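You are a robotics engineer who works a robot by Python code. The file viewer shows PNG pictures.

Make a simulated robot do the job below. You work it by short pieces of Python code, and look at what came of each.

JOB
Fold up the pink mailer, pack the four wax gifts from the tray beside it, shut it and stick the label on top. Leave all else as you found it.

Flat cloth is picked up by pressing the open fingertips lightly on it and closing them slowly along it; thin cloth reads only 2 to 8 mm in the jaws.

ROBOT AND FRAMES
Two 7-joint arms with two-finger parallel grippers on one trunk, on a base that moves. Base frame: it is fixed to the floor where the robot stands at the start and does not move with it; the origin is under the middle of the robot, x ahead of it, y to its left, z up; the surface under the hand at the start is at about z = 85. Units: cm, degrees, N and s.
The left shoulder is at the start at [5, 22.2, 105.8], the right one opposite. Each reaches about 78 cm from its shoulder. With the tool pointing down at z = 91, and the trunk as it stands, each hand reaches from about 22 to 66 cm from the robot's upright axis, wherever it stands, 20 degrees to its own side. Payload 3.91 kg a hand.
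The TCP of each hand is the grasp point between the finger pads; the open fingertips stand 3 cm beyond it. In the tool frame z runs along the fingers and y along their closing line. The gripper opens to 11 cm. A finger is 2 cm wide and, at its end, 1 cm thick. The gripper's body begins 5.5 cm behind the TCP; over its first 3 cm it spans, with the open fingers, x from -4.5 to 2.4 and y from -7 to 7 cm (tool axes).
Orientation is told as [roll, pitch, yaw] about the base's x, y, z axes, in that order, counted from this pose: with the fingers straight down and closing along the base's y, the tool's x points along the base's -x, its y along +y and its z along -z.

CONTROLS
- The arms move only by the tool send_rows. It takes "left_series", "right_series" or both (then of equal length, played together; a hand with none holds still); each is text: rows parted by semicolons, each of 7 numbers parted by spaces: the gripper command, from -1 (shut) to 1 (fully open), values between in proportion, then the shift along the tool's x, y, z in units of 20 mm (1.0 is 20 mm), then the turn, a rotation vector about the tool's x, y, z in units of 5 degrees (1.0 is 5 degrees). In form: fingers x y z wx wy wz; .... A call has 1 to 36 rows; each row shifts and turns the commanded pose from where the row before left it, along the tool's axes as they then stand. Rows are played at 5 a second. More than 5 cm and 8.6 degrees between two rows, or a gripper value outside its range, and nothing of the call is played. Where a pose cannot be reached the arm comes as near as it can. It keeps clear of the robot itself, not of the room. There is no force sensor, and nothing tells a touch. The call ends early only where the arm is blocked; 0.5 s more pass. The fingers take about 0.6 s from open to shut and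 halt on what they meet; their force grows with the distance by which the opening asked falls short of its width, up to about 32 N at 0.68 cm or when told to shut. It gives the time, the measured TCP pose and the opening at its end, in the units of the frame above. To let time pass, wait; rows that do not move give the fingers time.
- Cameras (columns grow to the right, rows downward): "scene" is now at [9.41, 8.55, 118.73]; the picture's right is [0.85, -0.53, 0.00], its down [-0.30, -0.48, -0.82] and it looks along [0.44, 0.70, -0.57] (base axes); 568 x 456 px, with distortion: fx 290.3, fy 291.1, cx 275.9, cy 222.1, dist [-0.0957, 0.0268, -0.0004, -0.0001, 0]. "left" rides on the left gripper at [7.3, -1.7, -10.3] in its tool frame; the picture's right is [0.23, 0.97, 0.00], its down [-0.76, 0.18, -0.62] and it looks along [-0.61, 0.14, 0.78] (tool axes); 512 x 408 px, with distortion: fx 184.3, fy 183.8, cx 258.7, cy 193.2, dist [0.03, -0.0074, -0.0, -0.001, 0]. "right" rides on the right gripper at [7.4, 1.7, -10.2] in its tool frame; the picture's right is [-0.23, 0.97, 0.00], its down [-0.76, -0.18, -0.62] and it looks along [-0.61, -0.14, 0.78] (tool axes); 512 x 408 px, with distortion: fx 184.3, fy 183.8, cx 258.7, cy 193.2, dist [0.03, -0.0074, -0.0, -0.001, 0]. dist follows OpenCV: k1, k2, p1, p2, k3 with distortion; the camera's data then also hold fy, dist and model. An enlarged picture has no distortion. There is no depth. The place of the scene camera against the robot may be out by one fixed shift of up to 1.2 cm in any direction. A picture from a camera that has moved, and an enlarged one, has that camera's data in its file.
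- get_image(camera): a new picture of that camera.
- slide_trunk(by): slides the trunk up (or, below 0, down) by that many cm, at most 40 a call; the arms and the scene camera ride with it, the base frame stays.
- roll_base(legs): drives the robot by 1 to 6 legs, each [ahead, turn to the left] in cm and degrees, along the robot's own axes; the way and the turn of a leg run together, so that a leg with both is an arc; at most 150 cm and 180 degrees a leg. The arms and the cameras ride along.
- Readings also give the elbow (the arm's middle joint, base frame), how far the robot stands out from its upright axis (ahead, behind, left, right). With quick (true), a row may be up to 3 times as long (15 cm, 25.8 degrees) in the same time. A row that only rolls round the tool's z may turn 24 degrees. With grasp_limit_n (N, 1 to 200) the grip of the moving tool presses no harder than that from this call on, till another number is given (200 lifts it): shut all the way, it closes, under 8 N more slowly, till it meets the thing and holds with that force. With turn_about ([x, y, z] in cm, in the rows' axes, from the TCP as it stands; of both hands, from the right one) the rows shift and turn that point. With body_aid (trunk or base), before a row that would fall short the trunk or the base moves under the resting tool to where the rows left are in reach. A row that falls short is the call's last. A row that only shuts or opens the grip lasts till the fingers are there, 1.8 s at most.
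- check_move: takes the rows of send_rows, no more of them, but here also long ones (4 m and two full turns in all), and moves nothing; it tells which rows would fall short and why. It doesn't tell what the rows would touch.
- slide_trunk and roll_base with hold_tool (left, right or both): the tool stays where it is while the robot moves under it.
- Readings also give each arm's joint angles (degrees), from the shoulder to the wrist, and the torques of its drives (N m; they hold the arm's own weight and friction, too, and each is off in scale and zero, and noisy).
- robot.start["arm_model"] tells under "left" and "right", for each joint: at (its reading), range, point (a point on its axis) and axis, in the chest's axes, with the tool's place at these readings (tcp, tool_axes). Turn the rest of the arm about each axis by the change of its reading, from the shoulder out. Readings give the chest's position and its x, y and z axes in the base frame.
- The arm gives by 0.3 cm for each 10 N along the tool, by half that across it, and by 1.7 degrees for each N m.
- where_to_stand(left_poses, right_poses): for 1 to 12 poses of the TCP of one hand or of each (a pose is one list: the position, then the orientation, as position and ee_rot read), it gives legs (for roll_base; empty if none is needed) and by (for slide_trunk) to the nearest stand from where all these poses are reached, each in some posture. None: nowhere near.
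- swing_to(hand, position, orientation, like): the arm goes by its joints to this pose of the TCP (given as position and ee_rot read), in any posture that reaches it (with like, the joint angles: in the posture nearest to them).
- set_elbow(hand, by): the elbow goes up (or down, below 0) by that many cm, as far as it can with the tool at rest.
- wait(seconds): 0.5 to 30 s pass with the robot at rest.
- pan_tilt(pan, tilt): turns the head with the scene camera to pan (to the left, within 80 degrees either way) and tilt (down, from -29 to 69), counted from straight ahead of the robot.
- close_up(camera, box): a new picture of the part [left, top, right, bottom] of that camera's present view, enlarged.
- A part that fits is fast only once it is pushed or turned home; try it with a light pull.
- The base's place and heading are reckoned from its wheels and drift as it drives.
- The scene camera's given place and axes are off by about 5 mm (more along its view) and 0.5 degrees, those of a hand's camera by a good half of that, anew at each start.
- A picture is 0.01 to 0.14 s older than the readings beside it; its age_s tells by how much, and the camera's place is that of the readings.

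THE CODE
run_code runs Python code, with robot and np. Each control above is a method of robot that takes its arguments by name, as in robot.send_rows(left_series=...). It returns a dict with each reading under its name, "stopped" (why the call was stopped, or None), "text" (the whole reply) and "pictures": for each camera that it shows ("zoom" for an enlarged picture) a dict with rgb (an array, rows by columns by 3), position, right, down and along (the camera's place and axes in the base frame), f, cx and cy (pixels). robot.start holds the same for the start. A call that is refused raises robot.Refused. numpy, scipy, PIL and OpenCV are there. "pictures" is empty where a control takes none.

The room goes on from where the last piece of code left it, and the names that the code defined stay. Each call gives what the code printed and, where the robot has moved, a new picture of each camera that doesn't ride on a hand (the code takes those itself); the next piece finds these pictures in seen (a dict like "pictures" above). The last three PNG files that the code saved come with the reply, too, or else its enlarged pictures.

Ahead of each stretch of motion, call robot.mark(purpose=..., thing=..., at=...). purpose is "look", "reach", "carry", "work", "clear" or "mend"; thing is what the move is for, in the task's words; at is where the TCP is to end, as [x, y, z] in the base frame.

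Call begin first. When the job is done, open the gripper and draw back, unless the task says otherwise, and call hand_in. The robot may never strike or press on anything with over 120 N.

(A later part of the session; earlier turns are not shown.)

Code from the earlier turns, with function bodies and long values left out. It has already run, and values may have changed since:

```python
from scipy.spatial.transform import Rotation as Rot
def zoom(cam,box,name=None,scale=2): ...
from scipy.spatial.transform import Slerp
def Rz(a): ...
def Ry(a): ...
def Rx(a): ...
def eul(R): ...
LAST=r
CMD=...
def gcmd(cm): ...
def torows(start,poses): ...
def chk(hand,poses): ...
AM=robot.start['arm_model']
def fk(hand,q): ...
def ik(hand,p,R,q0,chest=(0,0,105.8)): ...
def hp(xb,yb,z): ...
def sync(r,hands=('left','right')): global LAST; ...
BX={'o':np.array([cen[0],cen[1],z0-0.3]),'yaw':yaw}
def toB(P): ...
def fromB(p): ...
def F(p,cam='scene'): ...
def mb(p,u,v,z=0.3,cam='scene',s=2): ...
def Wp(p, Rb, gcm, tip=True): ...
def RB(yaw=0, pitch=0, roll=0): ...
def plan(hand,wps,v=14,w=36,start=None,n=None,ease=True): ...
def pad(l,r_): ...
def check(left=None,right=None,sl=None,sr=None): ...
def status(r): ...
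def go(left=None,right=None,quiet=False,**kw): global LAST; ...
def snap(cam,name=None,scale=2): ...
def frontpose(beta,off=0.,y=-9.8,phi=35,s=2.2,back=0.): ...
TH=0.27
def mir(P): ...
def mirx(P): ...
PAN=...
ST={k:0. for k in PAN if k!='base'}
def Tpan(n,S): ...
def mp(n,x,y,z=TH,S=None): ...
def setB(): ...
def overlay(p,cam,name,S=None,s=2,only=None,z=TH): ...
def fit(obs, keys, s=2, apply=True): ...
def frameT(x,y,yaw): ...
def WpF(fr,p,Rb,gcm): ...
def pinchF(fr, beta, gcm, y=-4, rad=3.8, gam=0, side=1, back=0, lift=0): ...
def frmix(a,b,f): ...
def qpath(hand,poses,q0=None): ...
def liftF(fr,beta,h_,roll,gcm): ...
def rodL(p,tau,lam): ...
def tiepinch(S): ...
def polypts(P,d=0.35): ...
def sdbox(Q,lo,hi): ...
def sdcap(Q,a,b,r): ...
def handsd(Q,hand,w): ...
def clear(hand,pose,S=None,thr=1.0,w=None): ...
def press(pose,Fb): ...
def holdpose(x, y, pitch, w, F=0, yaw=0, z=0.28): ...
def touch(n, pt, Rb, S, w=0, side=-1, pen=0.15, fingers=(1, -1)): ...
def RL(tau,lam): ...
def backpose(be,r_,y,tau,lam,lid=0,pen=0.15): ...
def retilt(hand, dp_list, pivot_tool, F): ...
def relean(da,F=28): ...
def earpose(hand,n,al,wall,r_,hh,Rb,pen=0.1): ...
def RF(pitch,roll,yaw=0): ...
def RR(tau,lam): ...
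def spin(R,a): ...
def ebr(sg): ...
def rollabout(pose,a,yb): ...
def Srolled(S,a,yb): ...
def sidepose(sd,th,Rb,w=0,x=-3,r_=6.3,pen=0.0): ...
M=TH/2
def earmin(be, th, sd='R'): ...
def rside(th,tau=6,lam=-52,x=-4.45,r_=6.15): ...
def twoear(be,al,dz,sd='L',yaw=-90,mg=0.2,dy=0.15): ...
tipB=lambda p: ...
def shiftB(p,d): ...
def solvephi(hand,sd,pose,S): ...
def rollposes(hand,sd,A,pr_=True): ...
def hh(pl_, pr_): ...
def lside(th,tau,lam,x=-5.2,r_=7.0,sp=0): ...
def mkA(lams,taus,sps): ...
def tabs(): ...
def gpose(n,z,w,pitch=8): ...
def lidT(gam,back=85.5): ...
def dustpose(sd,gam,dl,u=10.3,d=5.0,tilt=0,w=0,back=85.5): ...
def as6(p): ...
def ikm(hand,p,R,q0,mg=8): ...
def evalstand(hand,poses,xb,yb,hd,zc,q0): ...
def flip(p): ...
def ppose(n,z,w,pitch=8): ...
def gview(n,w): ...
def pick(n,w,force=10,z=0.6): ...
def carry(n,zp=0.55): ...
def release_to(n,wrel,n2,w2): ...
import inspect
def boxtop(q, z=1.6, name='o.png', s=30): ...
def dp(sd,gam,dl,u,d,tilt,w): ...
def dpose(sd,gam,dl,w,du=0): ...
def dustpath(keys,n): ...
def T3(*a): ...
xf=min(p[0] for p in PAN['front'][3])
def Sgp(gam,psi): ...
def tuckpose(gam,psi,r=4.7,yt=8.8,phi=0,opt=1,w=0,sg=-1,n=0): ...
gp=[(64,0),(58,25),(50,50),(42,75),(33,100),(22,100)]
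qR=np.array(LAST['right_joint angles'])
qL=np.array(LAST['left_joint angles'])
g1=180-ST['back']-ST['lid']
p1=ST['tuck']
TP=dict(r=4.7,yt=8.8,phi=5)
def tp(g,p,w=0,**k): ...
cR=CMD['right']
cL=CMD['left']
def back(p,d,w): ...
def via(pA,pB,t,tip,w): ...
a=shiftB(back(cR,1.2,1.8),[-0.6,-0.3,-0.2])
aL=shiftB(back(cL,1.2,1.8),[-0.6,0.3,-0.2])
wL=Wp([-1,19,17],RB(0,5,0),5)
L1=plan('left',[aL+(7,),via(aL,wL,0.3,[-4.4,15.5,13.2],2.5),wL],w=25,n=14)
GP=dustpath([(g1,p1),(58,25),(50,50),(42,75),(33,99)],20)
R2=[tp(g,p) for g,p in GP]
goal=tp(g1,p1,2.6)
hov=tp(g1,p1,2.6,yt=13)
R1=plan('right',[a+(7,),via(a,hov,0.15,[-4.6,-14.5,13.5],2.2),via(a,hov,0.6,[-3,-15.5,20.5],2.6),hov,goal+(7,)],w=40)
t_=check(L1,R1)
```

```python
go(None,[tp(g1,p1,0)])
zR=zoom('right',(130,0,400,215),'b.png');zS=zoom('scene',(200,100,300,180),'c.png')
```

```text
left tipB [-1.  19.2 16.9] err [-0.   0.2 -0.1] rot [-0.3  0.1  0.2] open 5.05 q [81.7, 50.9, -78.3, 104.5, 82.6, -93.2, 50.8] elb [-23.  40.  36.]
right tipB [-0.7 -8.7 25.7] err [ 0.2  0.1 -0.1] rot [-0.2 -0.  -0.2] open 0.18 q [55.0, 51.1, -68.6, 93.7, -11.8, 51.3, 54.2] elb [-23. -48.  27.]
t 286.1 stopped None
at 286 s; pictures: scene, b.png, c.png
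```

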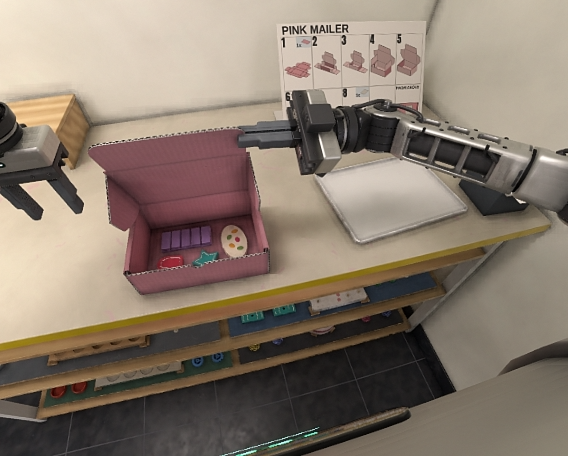

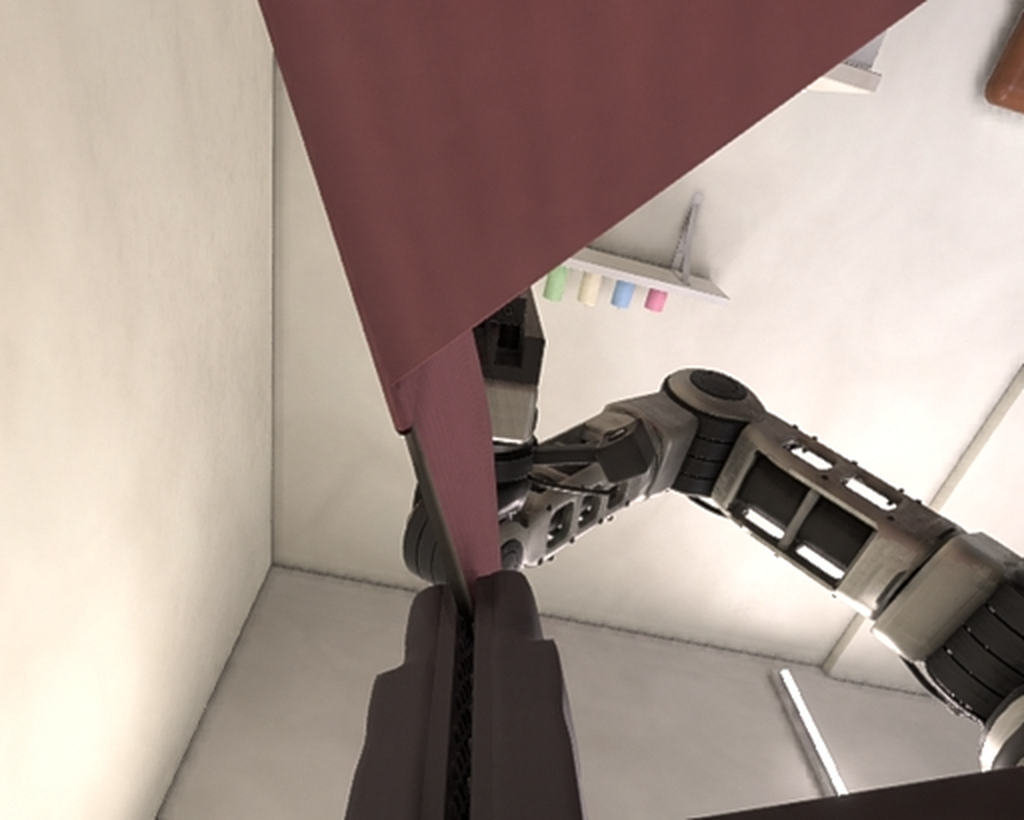

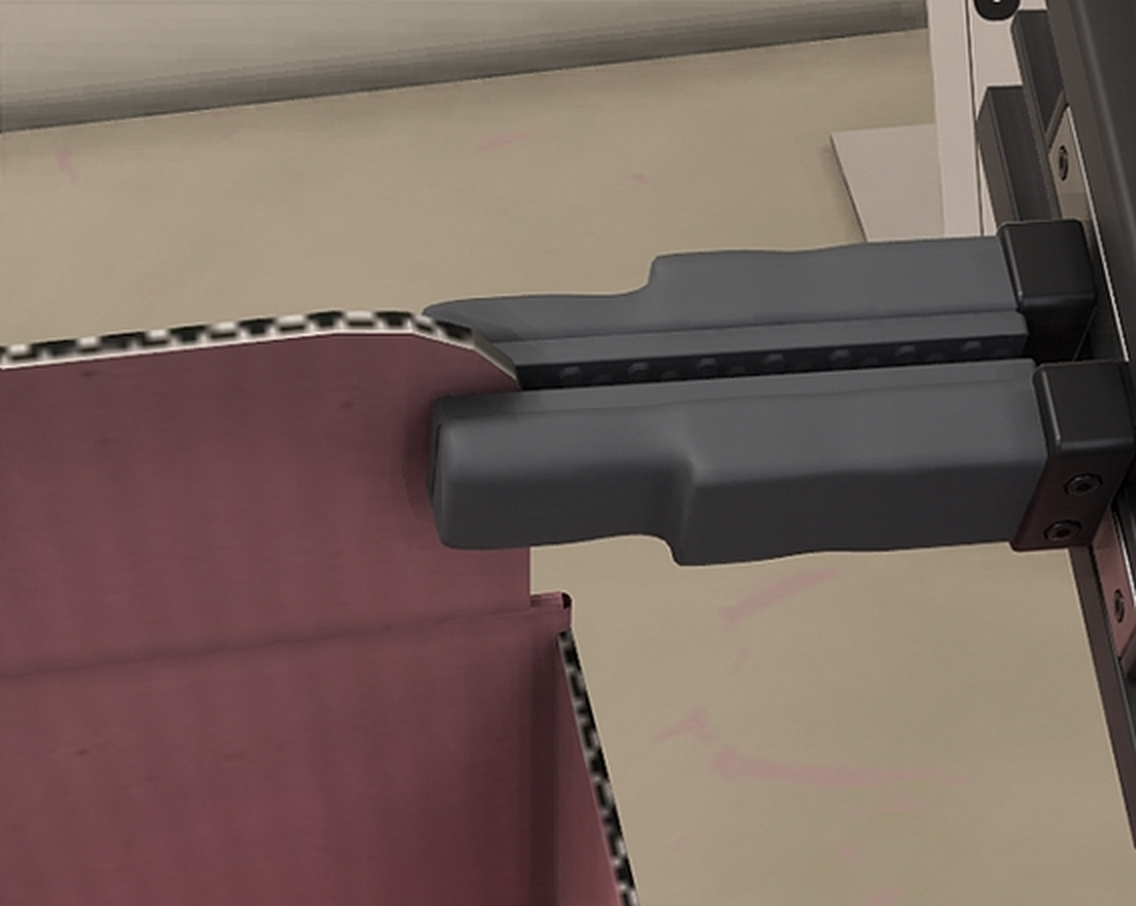

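```python
GP=dustpath([(g1,p1),(55,22),(46,48),(38,75),(32,99)],22)
R2=[tp(g,p) for g,p in GP]
hvL=Wp([-0.5,2.0,15.6],RB(0,0,0),5)
Lp=plan('left',[Wp([0.3,11,18],RB(0,2,0),5),hvL],n=12);L2=[tuple(CMD['left'])]*(22-12)+Lp
t_=check(L2,R2);print(t_)
bad=[(i,c) for i,c in((i,clear('left',l,Sgp(*GP[max(i-1,0)]),thr=0.8)) for i,l in enumerate(L2)) if c];print(bad,hh(L2[-1],R2[-1]))
if 'every row' in t_ and not bad:
    robot.mark(purpose='work',thing='tuck flap of the mailer lid',at=list(map(float,R2[-1][0])))
    go(L2,R2)
    S=Sgp(32,99)
    zR=zoom('right',(100,0,440,270),'b.png');zL=zoom('left',(60,0,460,250),'a.png');zS=zoom('scene',(100,170,320,320),'c.png')
```

```text
22 rows (step 1): every row is in reach
[] 9.5
left tipB [-0.4  2.  15.7] err [ 0.1 -0.   0.1] rot [ 0.  -0.   0.3] open 5.05 q [81.5, 21.1, -80.7, 90.0, 82.0, -96.1, 66.1] elb [-14.  27.  35.]
right tipB [-6.8 -8.7 11. ] err [-0.   0.1 -0.1] rot [-0.   0.2  0.1] open 0.19 q [21.5, 43.0, -43.8, 93.0, -44.3, 56.8, -73.2] elb [-30. -46.  18.]
t 291.0 stopped None
at 291 s; pictures: scene, b.png, a.png, c.png
```

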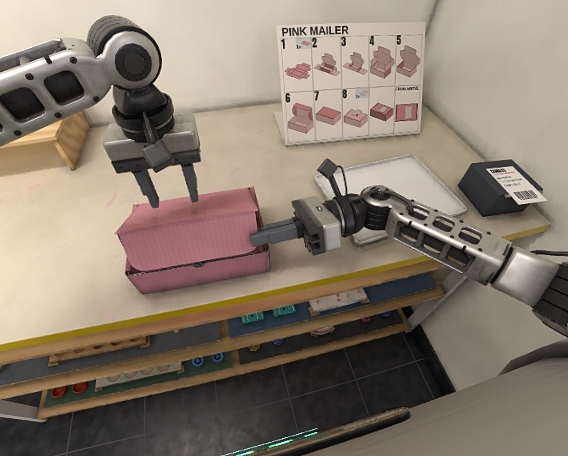

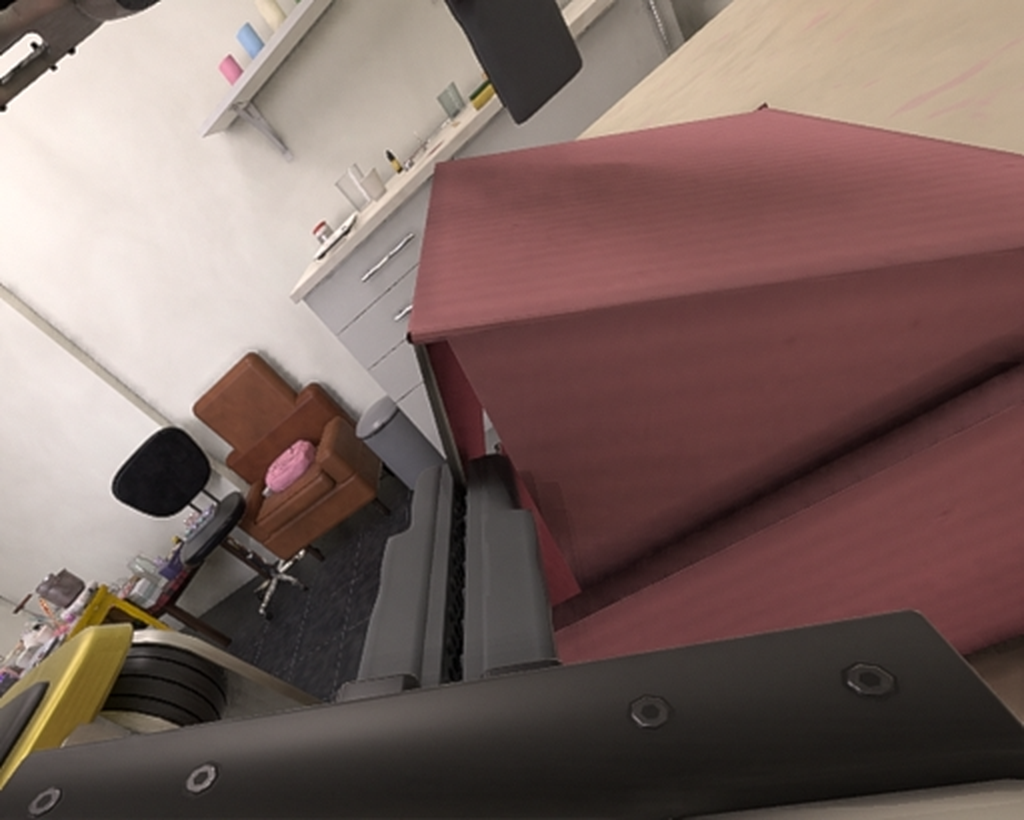

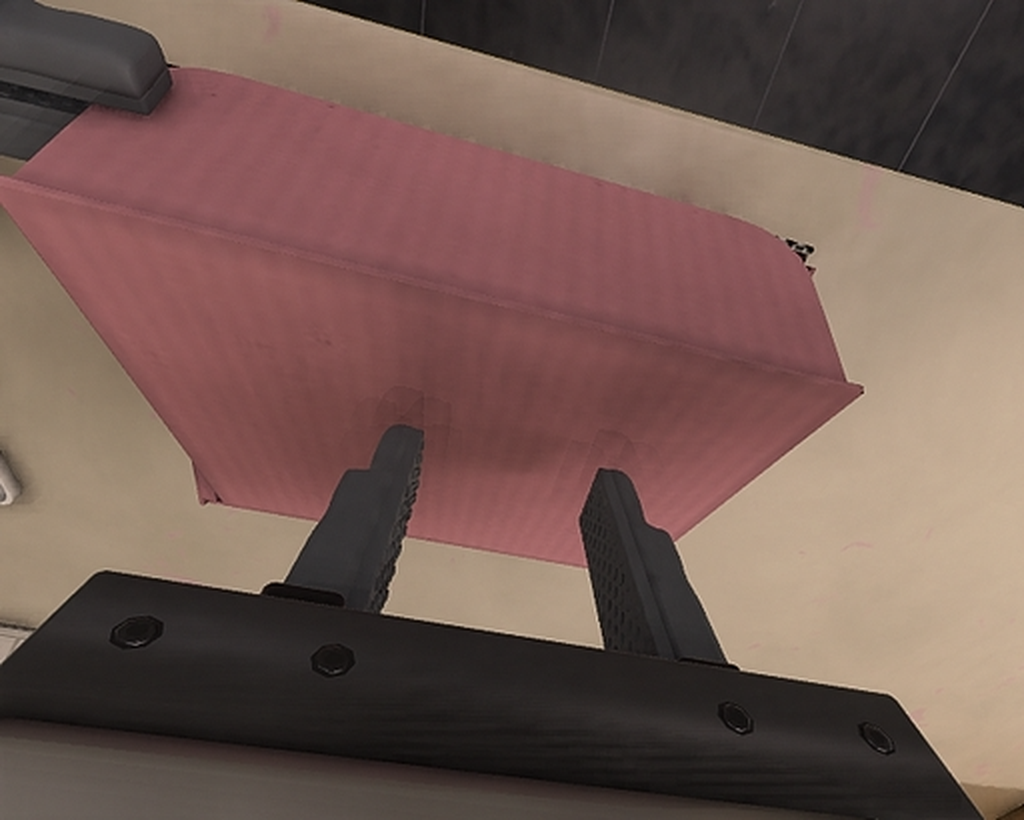

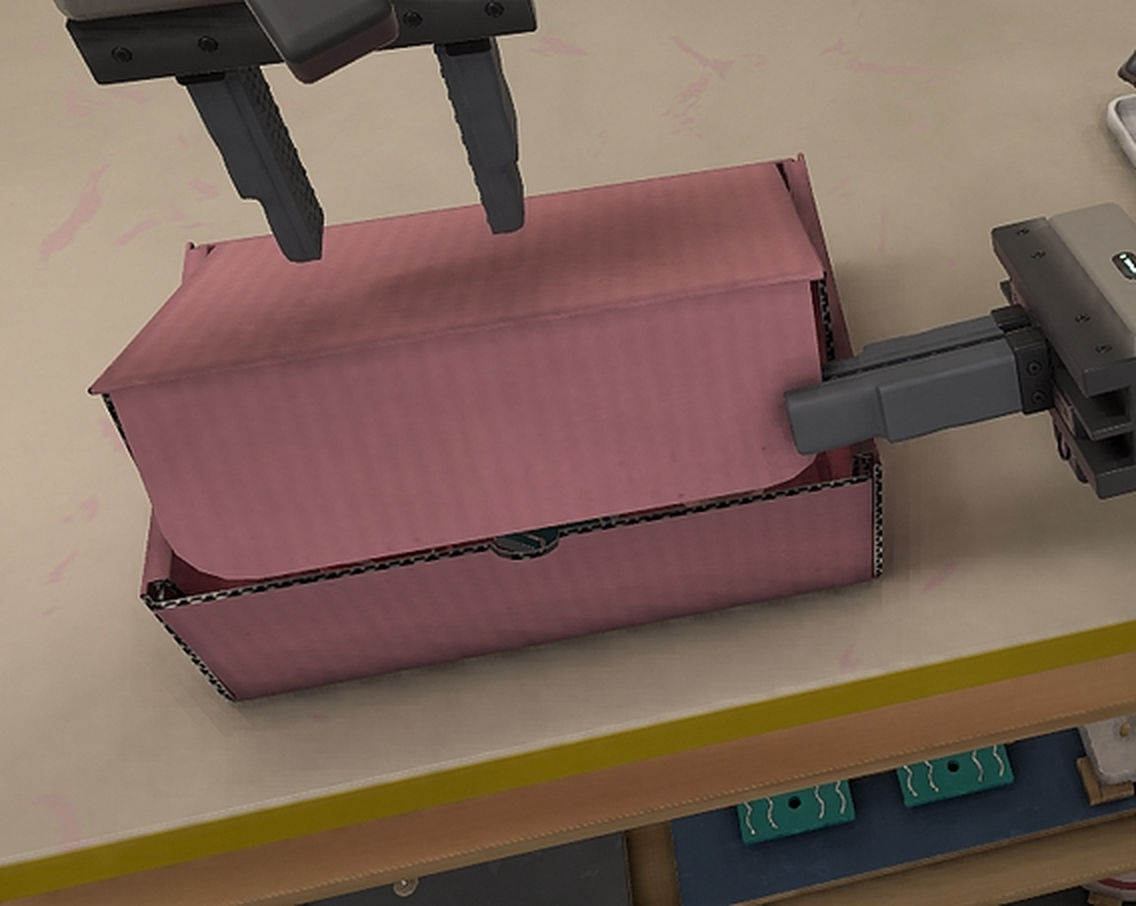

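```python
np.set_printoptions(precision=2)
ST0=dict(ST);ST.update(Sgp(32,99))
z2=zoom('left',(270,40,370,120),'a.png');z3=zoom('right',(200,90,310,210),'b.png')
overlay(zL,'left','c.png',ST,only=('lid','tuck','sL','sR','front'),z=0)
```

```text
at 291 s; pictures: a.png, b.png, c.png
```

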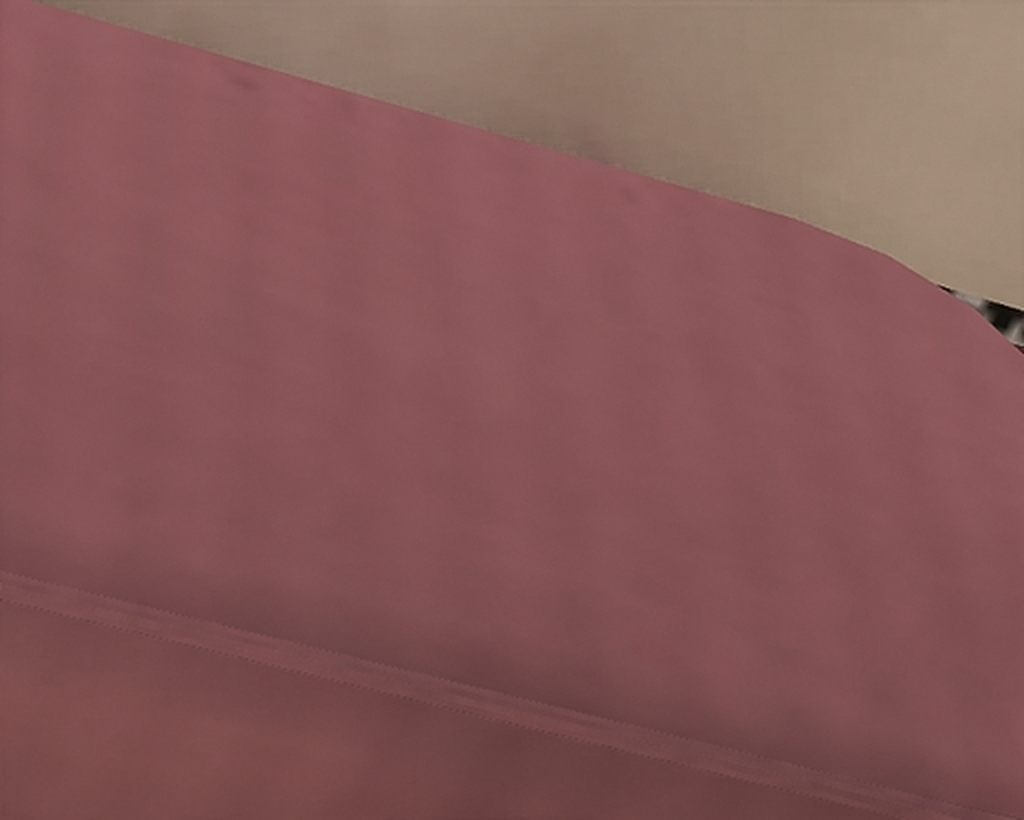

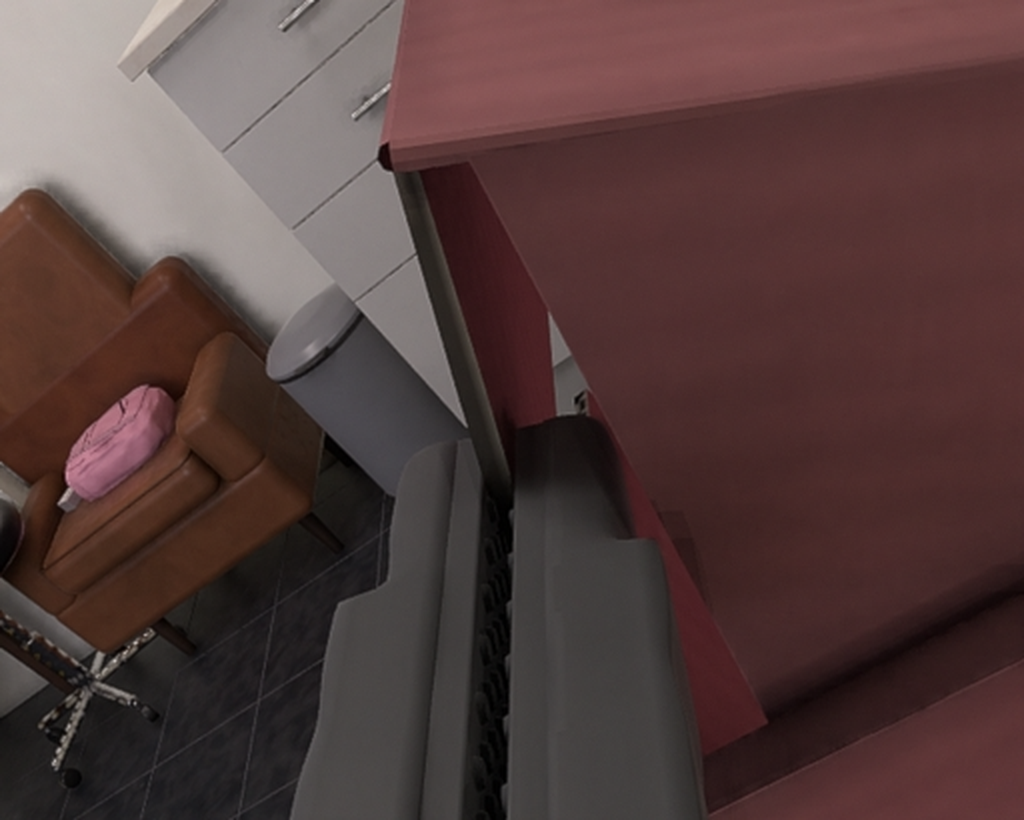

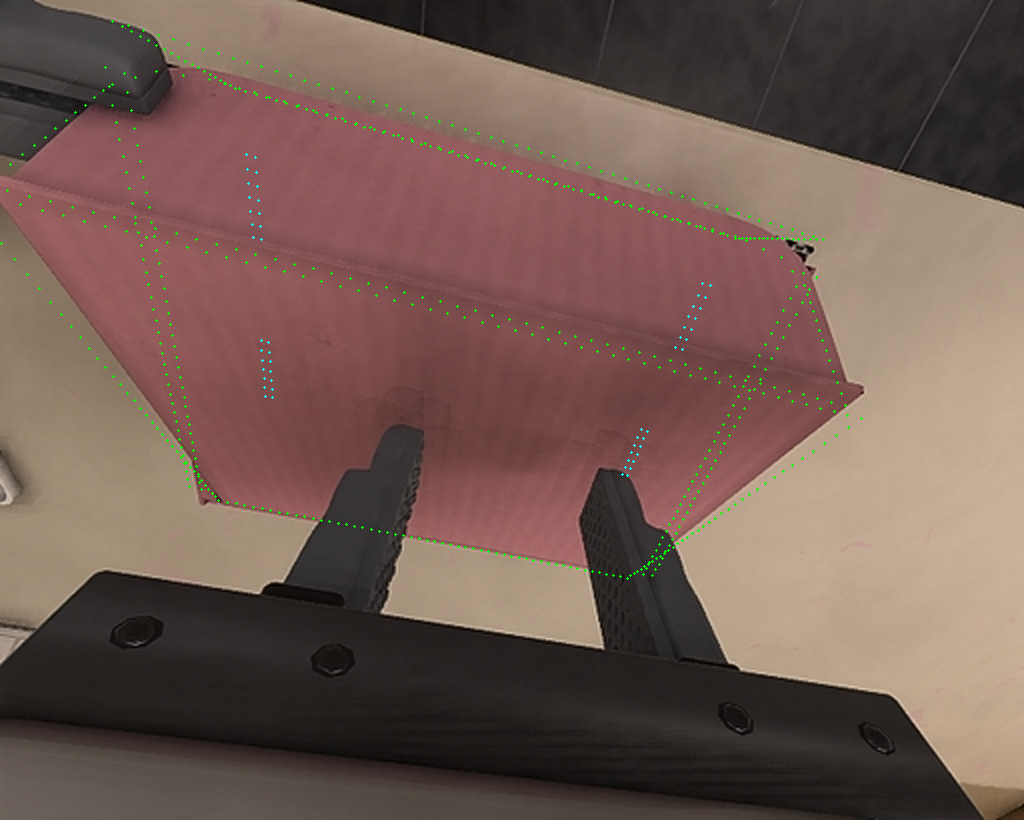

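```python
zS2=zoom('scene',(110,175,290,305),'c.png');zL2=zoom('left',(20,0,420,260),'a.png');zR2=zoom('right',(180,0,512,266),'b.png')
```

```text
at 291 s; pictures: c.png, a.png, b.png
```

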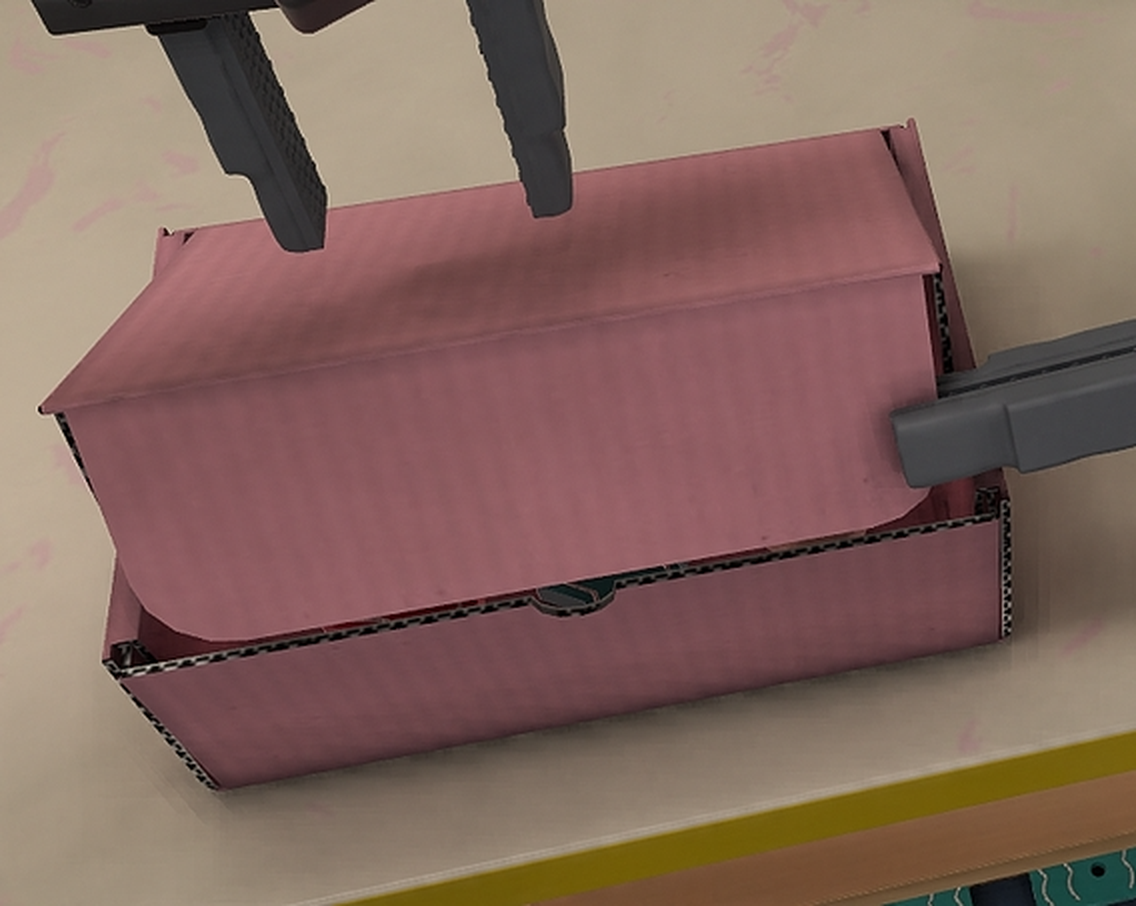

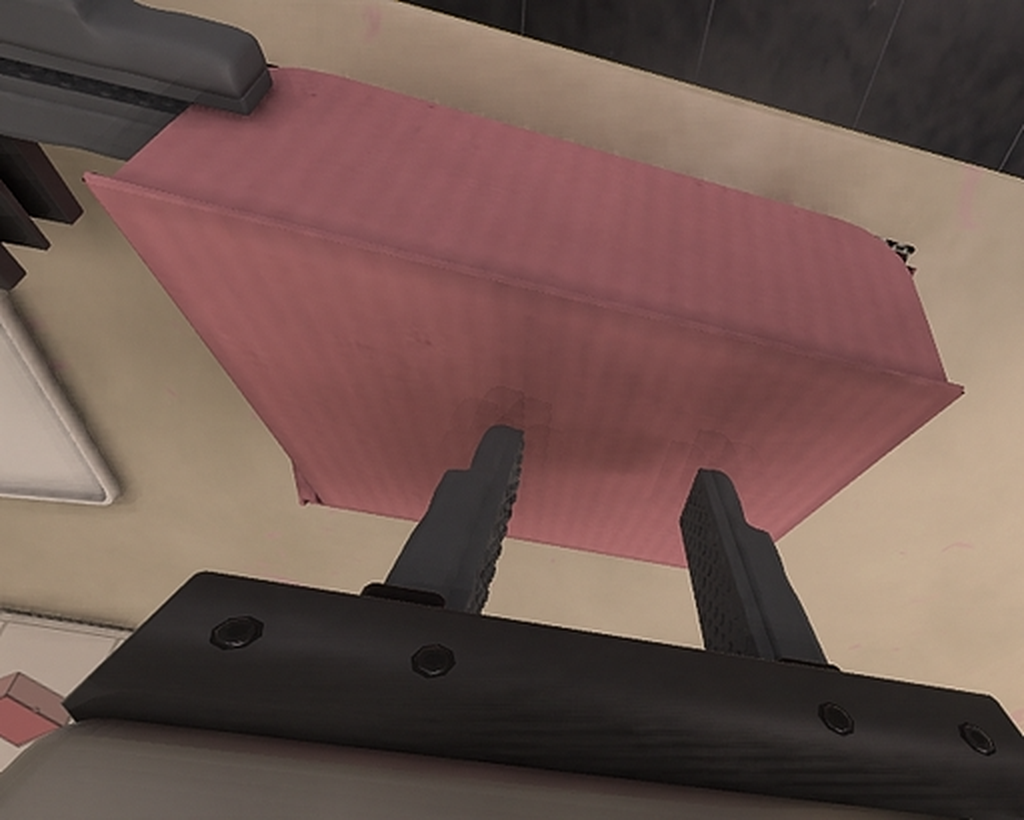

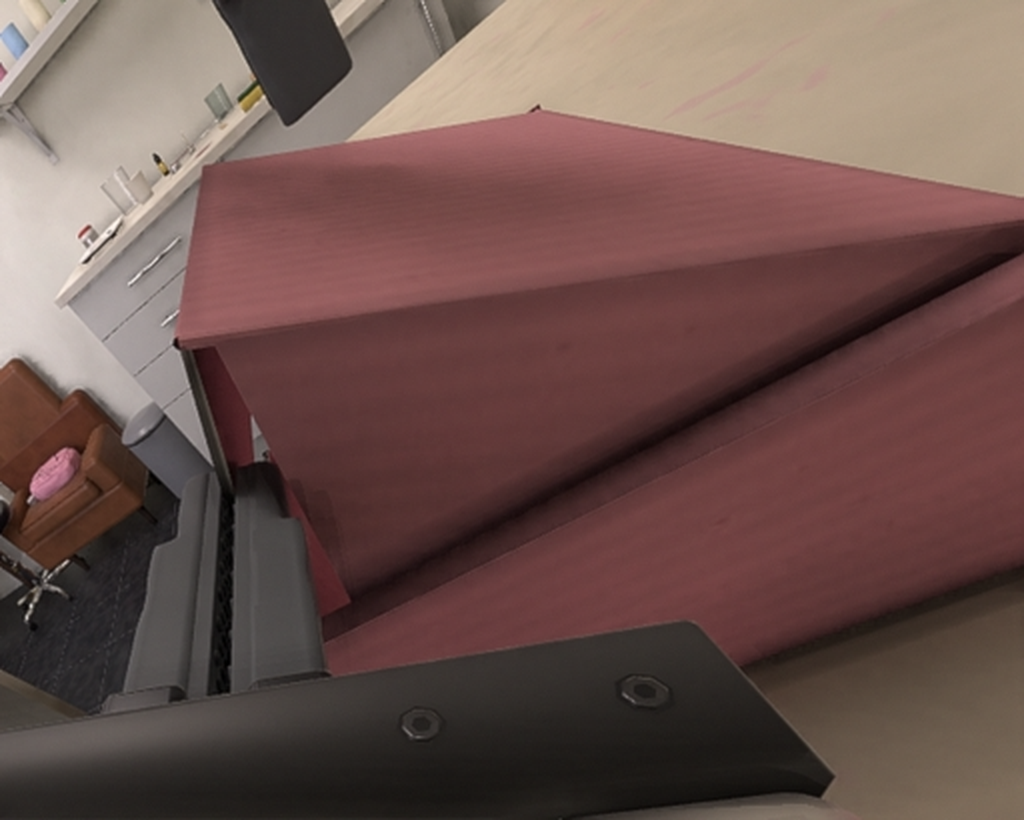

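```python
print(PAN['oR'],PAN['sR'])
xs=max(p[0] for p in PAN['oR'][3]);yo=min(p[1] for p in PAN['oR'][3])
obs=[(zS2,'scene',(41,410),'lid',(30.25,10.75,M)),(zS2,'scene',(940,268),'lid',(30.25,-10.75,M)),(zL2,'left',(85,178),'lid',(30.25,-10.75,M)),(zL2,'left',(963,390),'lid',(30.25,10.75,M)),(zR2,'right',(178,343),'lid',(30.25,-10.75,M)),(zR2,'right',(204,166),'lid',(30.25,10.75,0)),
(zS2,'scene',(400,197),'lid',(15.31,-8,0),(15.31,8,0)),(zS2,'scene',(800,140),'lid',(15.31,-8,0),(15.31,8,0)),(zL2,'left',(600,553),'lid',(15.31,-8,0),(15.31,8,0)),(zL2,'left',(360,511),'lid',(15.31,-8,0),(15.31,8,0)),(zR2,'right',(900,176),'lid',(15.31,-8,0),(15.31,8,0)),(zR2,'right',(600,122),'lid',(15.31,-8,0),(15.31,8,0)),
(zS2,'scene',(270,638),'tuck',(37.37,-8,0),(37.37,8,0)),(zS2,'scene',(800,540),'tuck',(37.37,-8,0),(37.37,8,0)),(zL2,'left',(400,93),'tuck',(37.37,-8,0),(37.37,8,0)),(zL2,'left',(780,203),'tuck',(37.37,-8,0),(37.37,8,0)),
(zS2,'scene',(120,672),'front',(xf,11.58,M)),(zS2,'scene',(997,516),'front',(xf,-11.58,M)),(zL2,'left',(912,249),'front',(xf,11.58,M)),
(zS2,'scene',(300,775),'front',(-7.65,-8,0),(-7.65,8,0)),(zS2,'scene',(950,651),'front',(-7.65,-8,0),(-7.65,8,0)),
(zS2,'scene',(912,121),'oR',(xs,yo,M)),(zL2,'left',(303,503),'oR',(xs,yo,M)),(zS2,'scene',(162,231),'oL',(xs,-yo,M)),(zR2,'right',(538,106),'oL',(xs,-yo,M)),(zR2,'right',(800,662),'base',(-7,-11.98,0),(7,-11.98,0))]
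obs=obs[:-1]
so=fit(obs,['x','y','yaw','back','front','lid','tuck','ry']);print(so.fun.round(2));print(toB([ST['x'],ST['y'],85.05]),'gamma',180-ST['back']-ST['lid'])
for n,pt in(('lid',(15.31,0,M)),('lid',(30.25,0,M)),('tuck',(37.37,0,0)),('front',(xf,0,TH))): print(n,toB(mp(n,*pt)))
T=Tpan('tuck',ST);P=np.array(LAST['right_position'])+3*CMD['right'][1][:,2];print('tip in tuck',(np.linalg.inv(T)@np.r_[P,1])[:3]-[30.25,0,M])
```

```text
('base', (0, -11.85), (-1, 0), [(-7.75, -11.85), (-7.75, -19.65), (7.75, -19.65), (7.75, -11.85)]) ('oR', (0, -19.65), (-1, 0), [(-7.3, -19.65), (-7.3, -20.2), (7.3, -20.2), (7.3, -19.65)])
fit {'x': 37.91, 'y': 56.71, 'yaw': 21.5, 'back': 91.22, 'front': 86.56, 'lid': 57.6, 'tuck': 95.48, 'ry': -1.55} max res 0.27
[-0.    0.06  0.04 -0.01  0.02 -0.   -0.15 -0.14  0.03  0.19 -0.05 -0.06 -0.1  -0.05  0.08 -0.1  -0.05  0.02 -0.09 -0.03  0.2   0.17 -0.18 -0.17  0.03 -0.03  0.02 -0.02 -0.07  0.13  0.05 -0.03  0.07
 -0.01  0.19 -0.12 -0.1  -0.08 -0.06  0.01 -0.04  0.   -0.1  -0.27 -0.02  0.09 -0.    0.07 -0.17  0.    0.06  0.    0.    0.    0.    0.   -0.   -0.   -0.  ]
[0.66 0.16 0.  ] gamma 31.184959204056504
lid [7.93 0.27 7.99]
lid [-5.05  0.08 15.38]
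tuck [-8.09  0.03  8.94]
front [-7.53  0.04  7.68]
tip in tuck [ 4.8  -8.75  0.09]
at 291 s; pictures: none, as the robot has not moved
```

```python
ST['z']=85.05+0.2
so=fit(obs,['x','y','yaw','back','front','lid','tuck','ry']);ST['z']=85.05+7.65*np.sin(np.radians(max(0,-ST['ry'])))
so=fit(obs,['x','y','yaw','back','front','lid','tuck','ry']);print(ST['z'],toB([ST['x'],ST['y'],85.05]))
for n,pt in(('lid',(15.31,0,M)),('lid',(30.25,0,M)),('tuck',(37.37,0,0)),('front',(xf,0,TH))): print(n,toB(mp(n,*pt)))
def H(p): T=np.eye(4);T[:3,:3]=p[1];T[:3,3]=p[0];return T
REL=np.linalg.inv(Tpan('tuck',ST))@H(CMD['right'])
SN=dict(ST)
def Sflat(back,gam,psi):
    S=dict(SN);S.update(z=85.05,ry=0,back=back,lid=180-gam-back,tuck=psi);return S
def rp(S,w=0,n=0):
    T=Tpan('tuck',S);A=T@REL;return (A[:3,3]+n*T[:3,2],A[:3,:3],gcmd(w))
def lp(S,pen,u=6.5,y=1.0,w=5): return touch('lid',(15.31+u,y),RB(0,0,0),S,w=w,side=-1,pen=pen)
for S in(Sflat(90.5,32,97),Sflat(86,31,98.5),Sflat(86,25,98.5),Sflat(86,24,98.5)):
    print(tipB(rp(S)),tipB(lp(S,0.2)),'tuck tip',toB(mp('tuck',37.37,0,0,S)),'rim',toB(mp('front',xf,0,TH,S)),{k:v for k,v in clear('right',rp(S),S,thr=0.4,w=0.2).items() if not k.startswith('tuck')})
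print(tipB(CMD['right']),clear('right',CMD['right'],ST,thr=0.4,w=0.2))
```

```text
fit {'x': 37.74, 'y': 56.61, 'yaw': 21.49, 'back': 91.12, 'front': 85.76, 'lid': 59.0, 'tuck': 95.58, 'ry': -0.35} max res 0.29
fit {'x': 37.87, 'y': 56.68, 'yaw': 21.5, 'back': 91.2, 'front': 86.38, 'lid': 57.92, 'tuck': 95.5, 'ry': -1.27} max res 0.28
85.09617278603446 [0.62 0.16 0.  ]
lid [7.93 0.26 8.  ]
lid [-5.06  0.07 15.39]
tuck [-8.09  0.03  8.94]
front [-7.56  0.03  7.76]
[-6.26 -8.79 11.46] [ 3.56  1.47 11.22] tuck tip [-7.6   0.03  9.32] rim [-7.39  0.04  7.9 ] {'dR:f+': 0.02}
[-5.61 -8.78 11.14] [ 4.09  1.47 11.11] tuck tip [-6.85  0.04  8.94] rim [-7.39  0.04  7.9 ] {'dR:f+': 0.02}
[-5.88 -8.79  9.6 ] [ 3.74  1.41 10.51] tuck tip [-6.89  0.04  7.3 ] rim [-7.39  0.04  7.9 ] {'dR:f+': 0.02, 'oR:f+': 0.4, 'sR:f+': 0.31, 'iR:f+': 0.3}
[-5.91 -8.79  9.34] [ 3.69  1.41 10.41] tuck tip [-6.88  0.04  7.03] rim [-7.39  0.04  7.9 ] {'dR:f+': 0.02, 'oR:f+': 0.17, 'sR:f+': 0.08, 'iR:f+': 0.07}
[-6.78 -8.8  11.11] {'tuck:f+': -0.02, 'tuck:f-': -0.1, 'dR:f+': 0.02}
at 291 s; pictures: none, as the robot has not moved
```

```python
SA=Sflat(90.5,31.5,96.5);SB=Sflat(86,31,98.5)
L1=plan('left',[lp(SA,-1.0)+(7,),lp(SA,0.22)+(3,)],n=7);R1=plan('right',[rp(SA)],n=7)
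SS=[Sflat(90.5+(86-90.5)*t,31.5-0.5*t,96.5+2*t) for t in(0.15,0.45,0.8,1.0)]
L1+=[lp(S,0.22) for S in SS];R1+=[rp(S) for S in SS]
t_=check(L1,R1);print(t_)
if 'every row' in t_:
    robot.mark(purpose='work',thing='mailer lid and tuck flap',at=list(map(float,R1[-1][0])))
    go(L1,R1)
    zS2=zoom('scene',(110,175,290,305),'c.png');zL2=zoom('left',(20,0,420,260),'a.png');zR2=zoom('right',(180,0,512,266),'b.png')
```

```text
11 rows (step 1): every row is in reach
left tipB [ 4.16  1.62 11.3 ] err [0.07 0.16 0.21] rot [-0.2  -0.1   0.35] open 5.03 q [79.2, 15.6, -83.6, 74.9, 79.1, -90.4, 56.9] elb [-13.  25.  33.]
right tipB [-5.75 -8.76 10.9 ] err [-0.11  0.03 -0.23] rot [-0.11 -0.06  0.62] open 0.19 q [23.4, 41.7, -43.7, 90.4, -44.8, 58.4, -74.3] elb [-29. -45.  18.]
t 293.4 stopped None
at 293 s; pictures: scene, c.png, a.png, b.png
```

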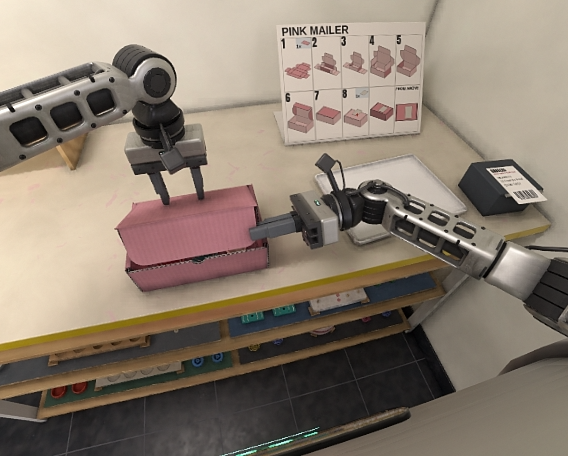

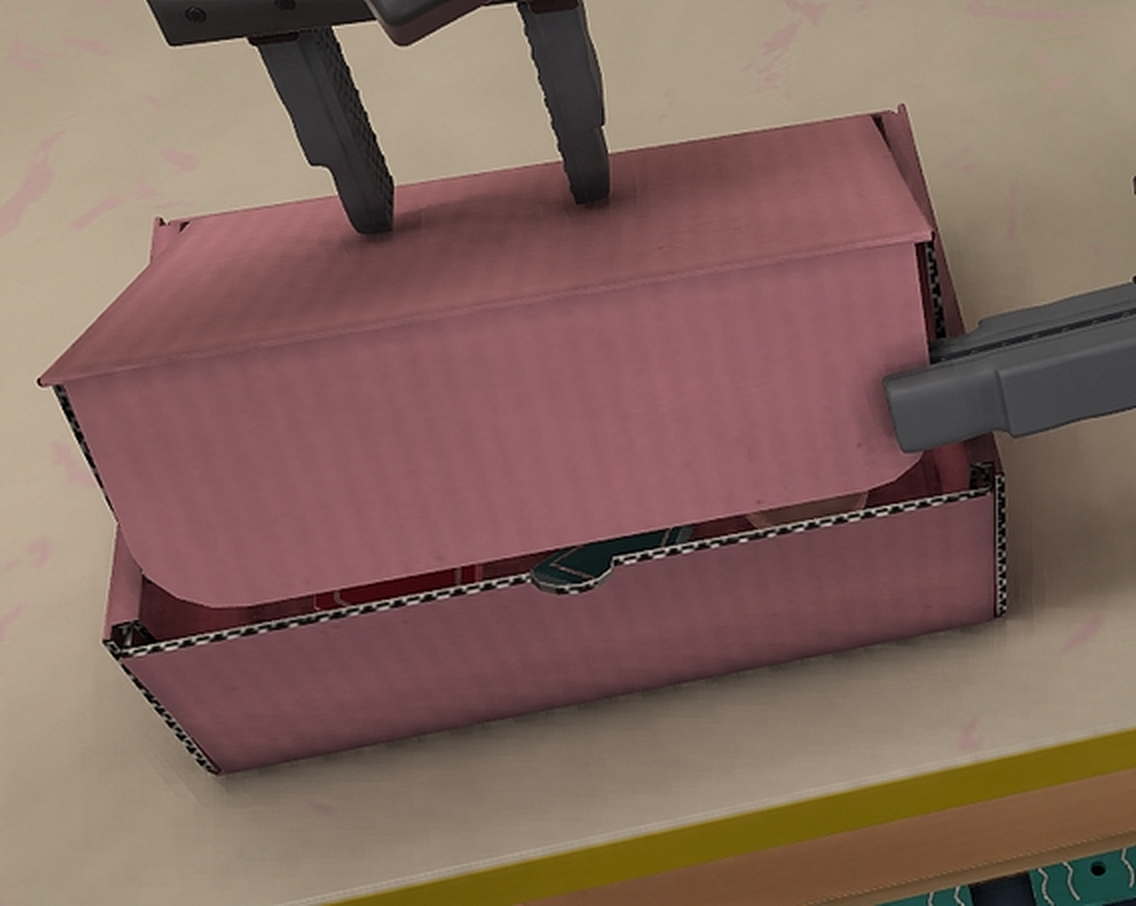

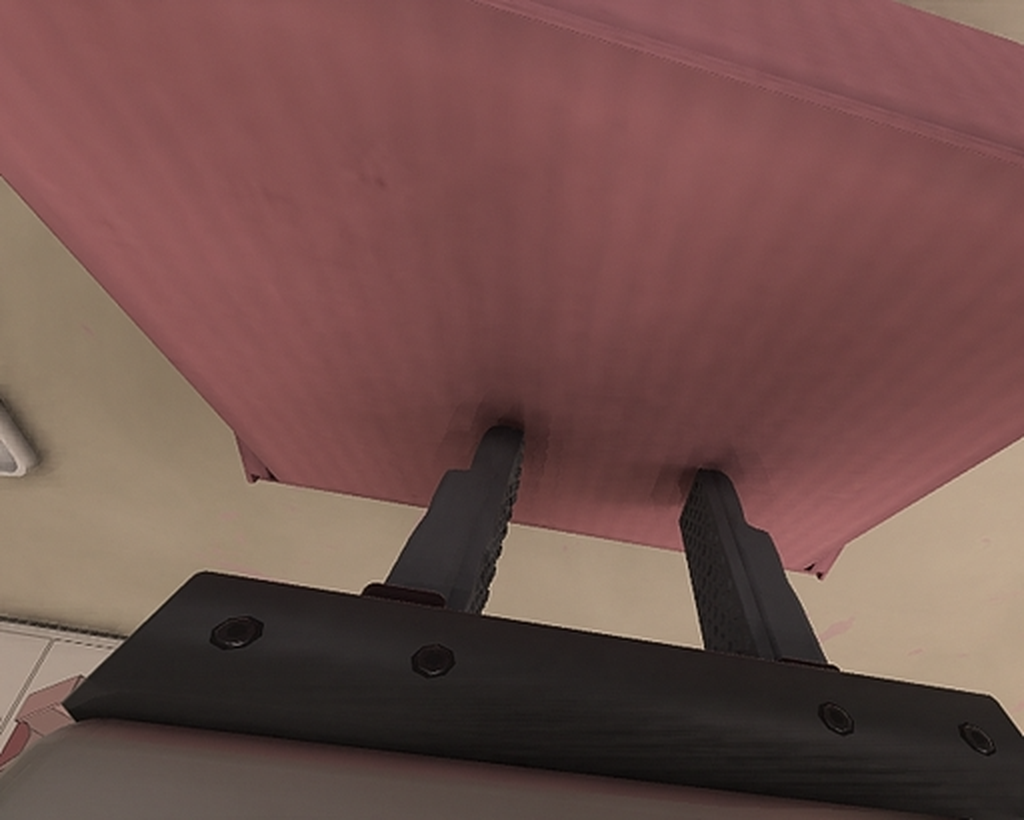

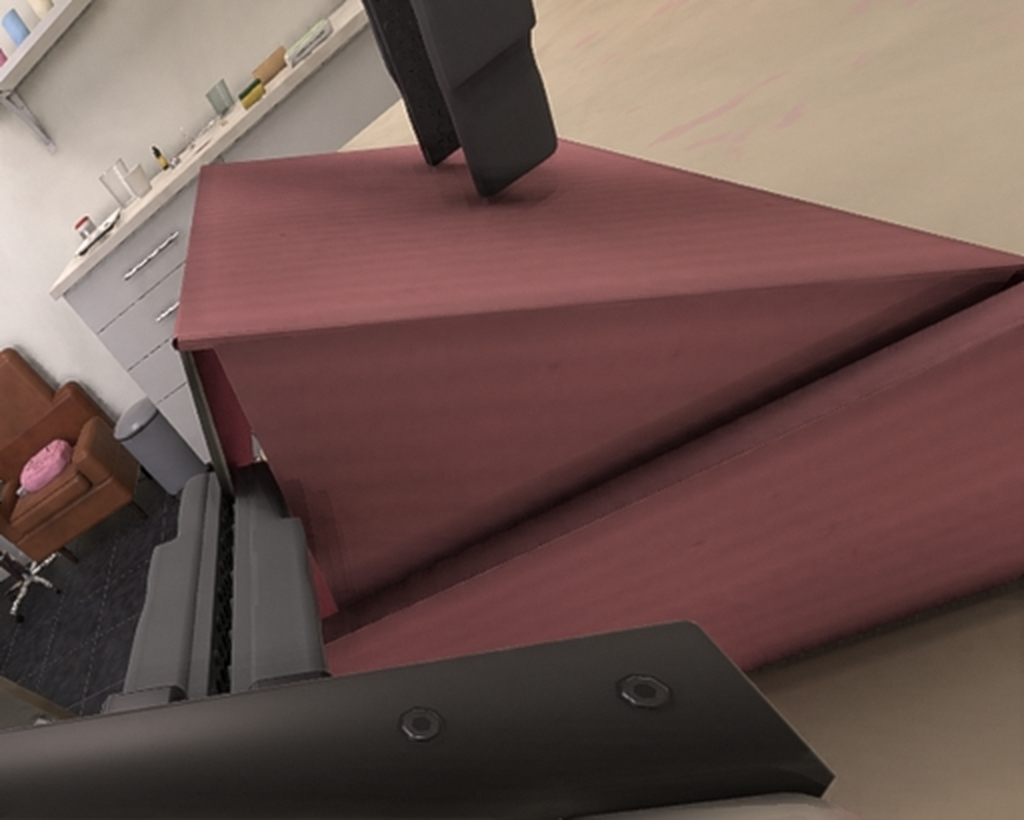

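```python
ST.update(z=85.05,ry=0)
obs=[(zS2,'scene',(40,382),'lid',(30.25,10.75,M)),(zS2,'scene',(932,236),'lid',(30.25,-10.75,M)),(zR2,'right',(176,343),'lid',(30.25,-10.75,M)),(zR2,'right',(202,166),'lid',(30.25,10.75,0)),
(zS2,'scene',(480,173),'lid',(15.31,-8,0),(15.31,8,0)),(zS2,'scene',(800,125),'lid',(15.31,-8,0),(15.31,8,0)),(zL2,'left',(600,538),'lid',(15.31,-8,0),(15.31,8,0)),(zL2,'left',(360,497),'lid',(15.31,-8,0),(15.31,8,0)),(zR2,'right',(900,227),'lid',(15.31,-8,0),(15.31,8,0)),(zR2,'right',(600,149),'lid',(15.31,-8,0),(15.31,8,0)),
(zS2,'scene',(270,603),'tuck',(37.37,-8,0),(37.37,8,0)),(zS2,'scene',(800,505),'tuck',(37.37,-8,0),(37.37,8,0)),(zL2,'left',(960,21),'tuck',(37.37,-8,0),(37.37,8,0)),
(zS2,'scene',(120,652),'front',(xf,11.58,M)),(zS2,'scene',(990,490),'front',(xf,-11.58,M)),
(zS2,'scene',(300,758),'front',(-7.65,-8,0),(-7.65,8,0)),(zS2,'scene',(950,629),'front',(-7.65,-8,0),(-7.65,8,0)),
(zS2,'scene',(902,106),'oR',(xs,yo,M)),(zL2,'left',(252,482),'oR',(xs,yo,M)),(zS2,'scene',(159,220),'oL',(xs,-yo,M)),(zL2,'left',(820,577),'oL',(xs,-yo,M))]
so=fit(obs,['x','y','yaw','back','front','lid','tuck']);print(so.fun.round(2));print(toB([ST['x'],ST['y'],85.05]),'gamma',180-ST['back']-ST['lid'])
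for y in(-8,8):
  for n,pt in(('lid',(15.31,y,M)),('lid',(30.25,y,M)),('tuck',(37.37,y,0)),('front',(xf,y,TH))): print(n,toB(mp(n,*pt)))
pL=snap('left','a.png');z3=zoom('right',(200,90,310,210),'b.png');print(LAST['left_joint torques'],LAST['right_joint torques'])
```

```text
fit {'x': 38.31, 'y': 56.95, 'yaw': 22.21, 'back': 91.64, 'front': 86.42, 'lid': 57.45, 'tuck': 99.33} max res 0.24
[-0.03  0.07  0.03 -0.02  0.03 -0.01 -0.05 -0.06 -0.09 -0.01 -0.02 -0.14 -0.12 -0.08  0.02 -0.01 -0.01 -0.04  0.02  0.06 -0.04  0.02  0.03  0.03 -0.04 -0.06 -0.04 -0.08 -0.03 -0.01 -0.01 -0.01 -0.16
 -0.13 -0.1   0.06  0.04  0.08  0.24 -0.11 -0.    0.    0.    0.    0.    0.   -0.    0.  ]
[1.12 0.25 0.  ] gamma 30.903184190748334
lid [ 8.77 -7.54  7.79]
lid [-4.05 -7.89 15.46]
tuck [-6.79 -7.96  8.89]
front [-6.66 -7.96  7.9 ]
lid [8.33 8.45 7.79]
lid [-4.48  8.1  15.46]
tuck [-7.22  8.03  8.89]
front [-7.09  8.03  7.9 ]
[11.67, -1.16, 4.76, 1.21, 0.39, -0.04, -0.16] [8.5, 4.1, 6.58, 3.5, 0.85, -0.86, 0.12]
at 293 s; pictures: a.png, b.png
```

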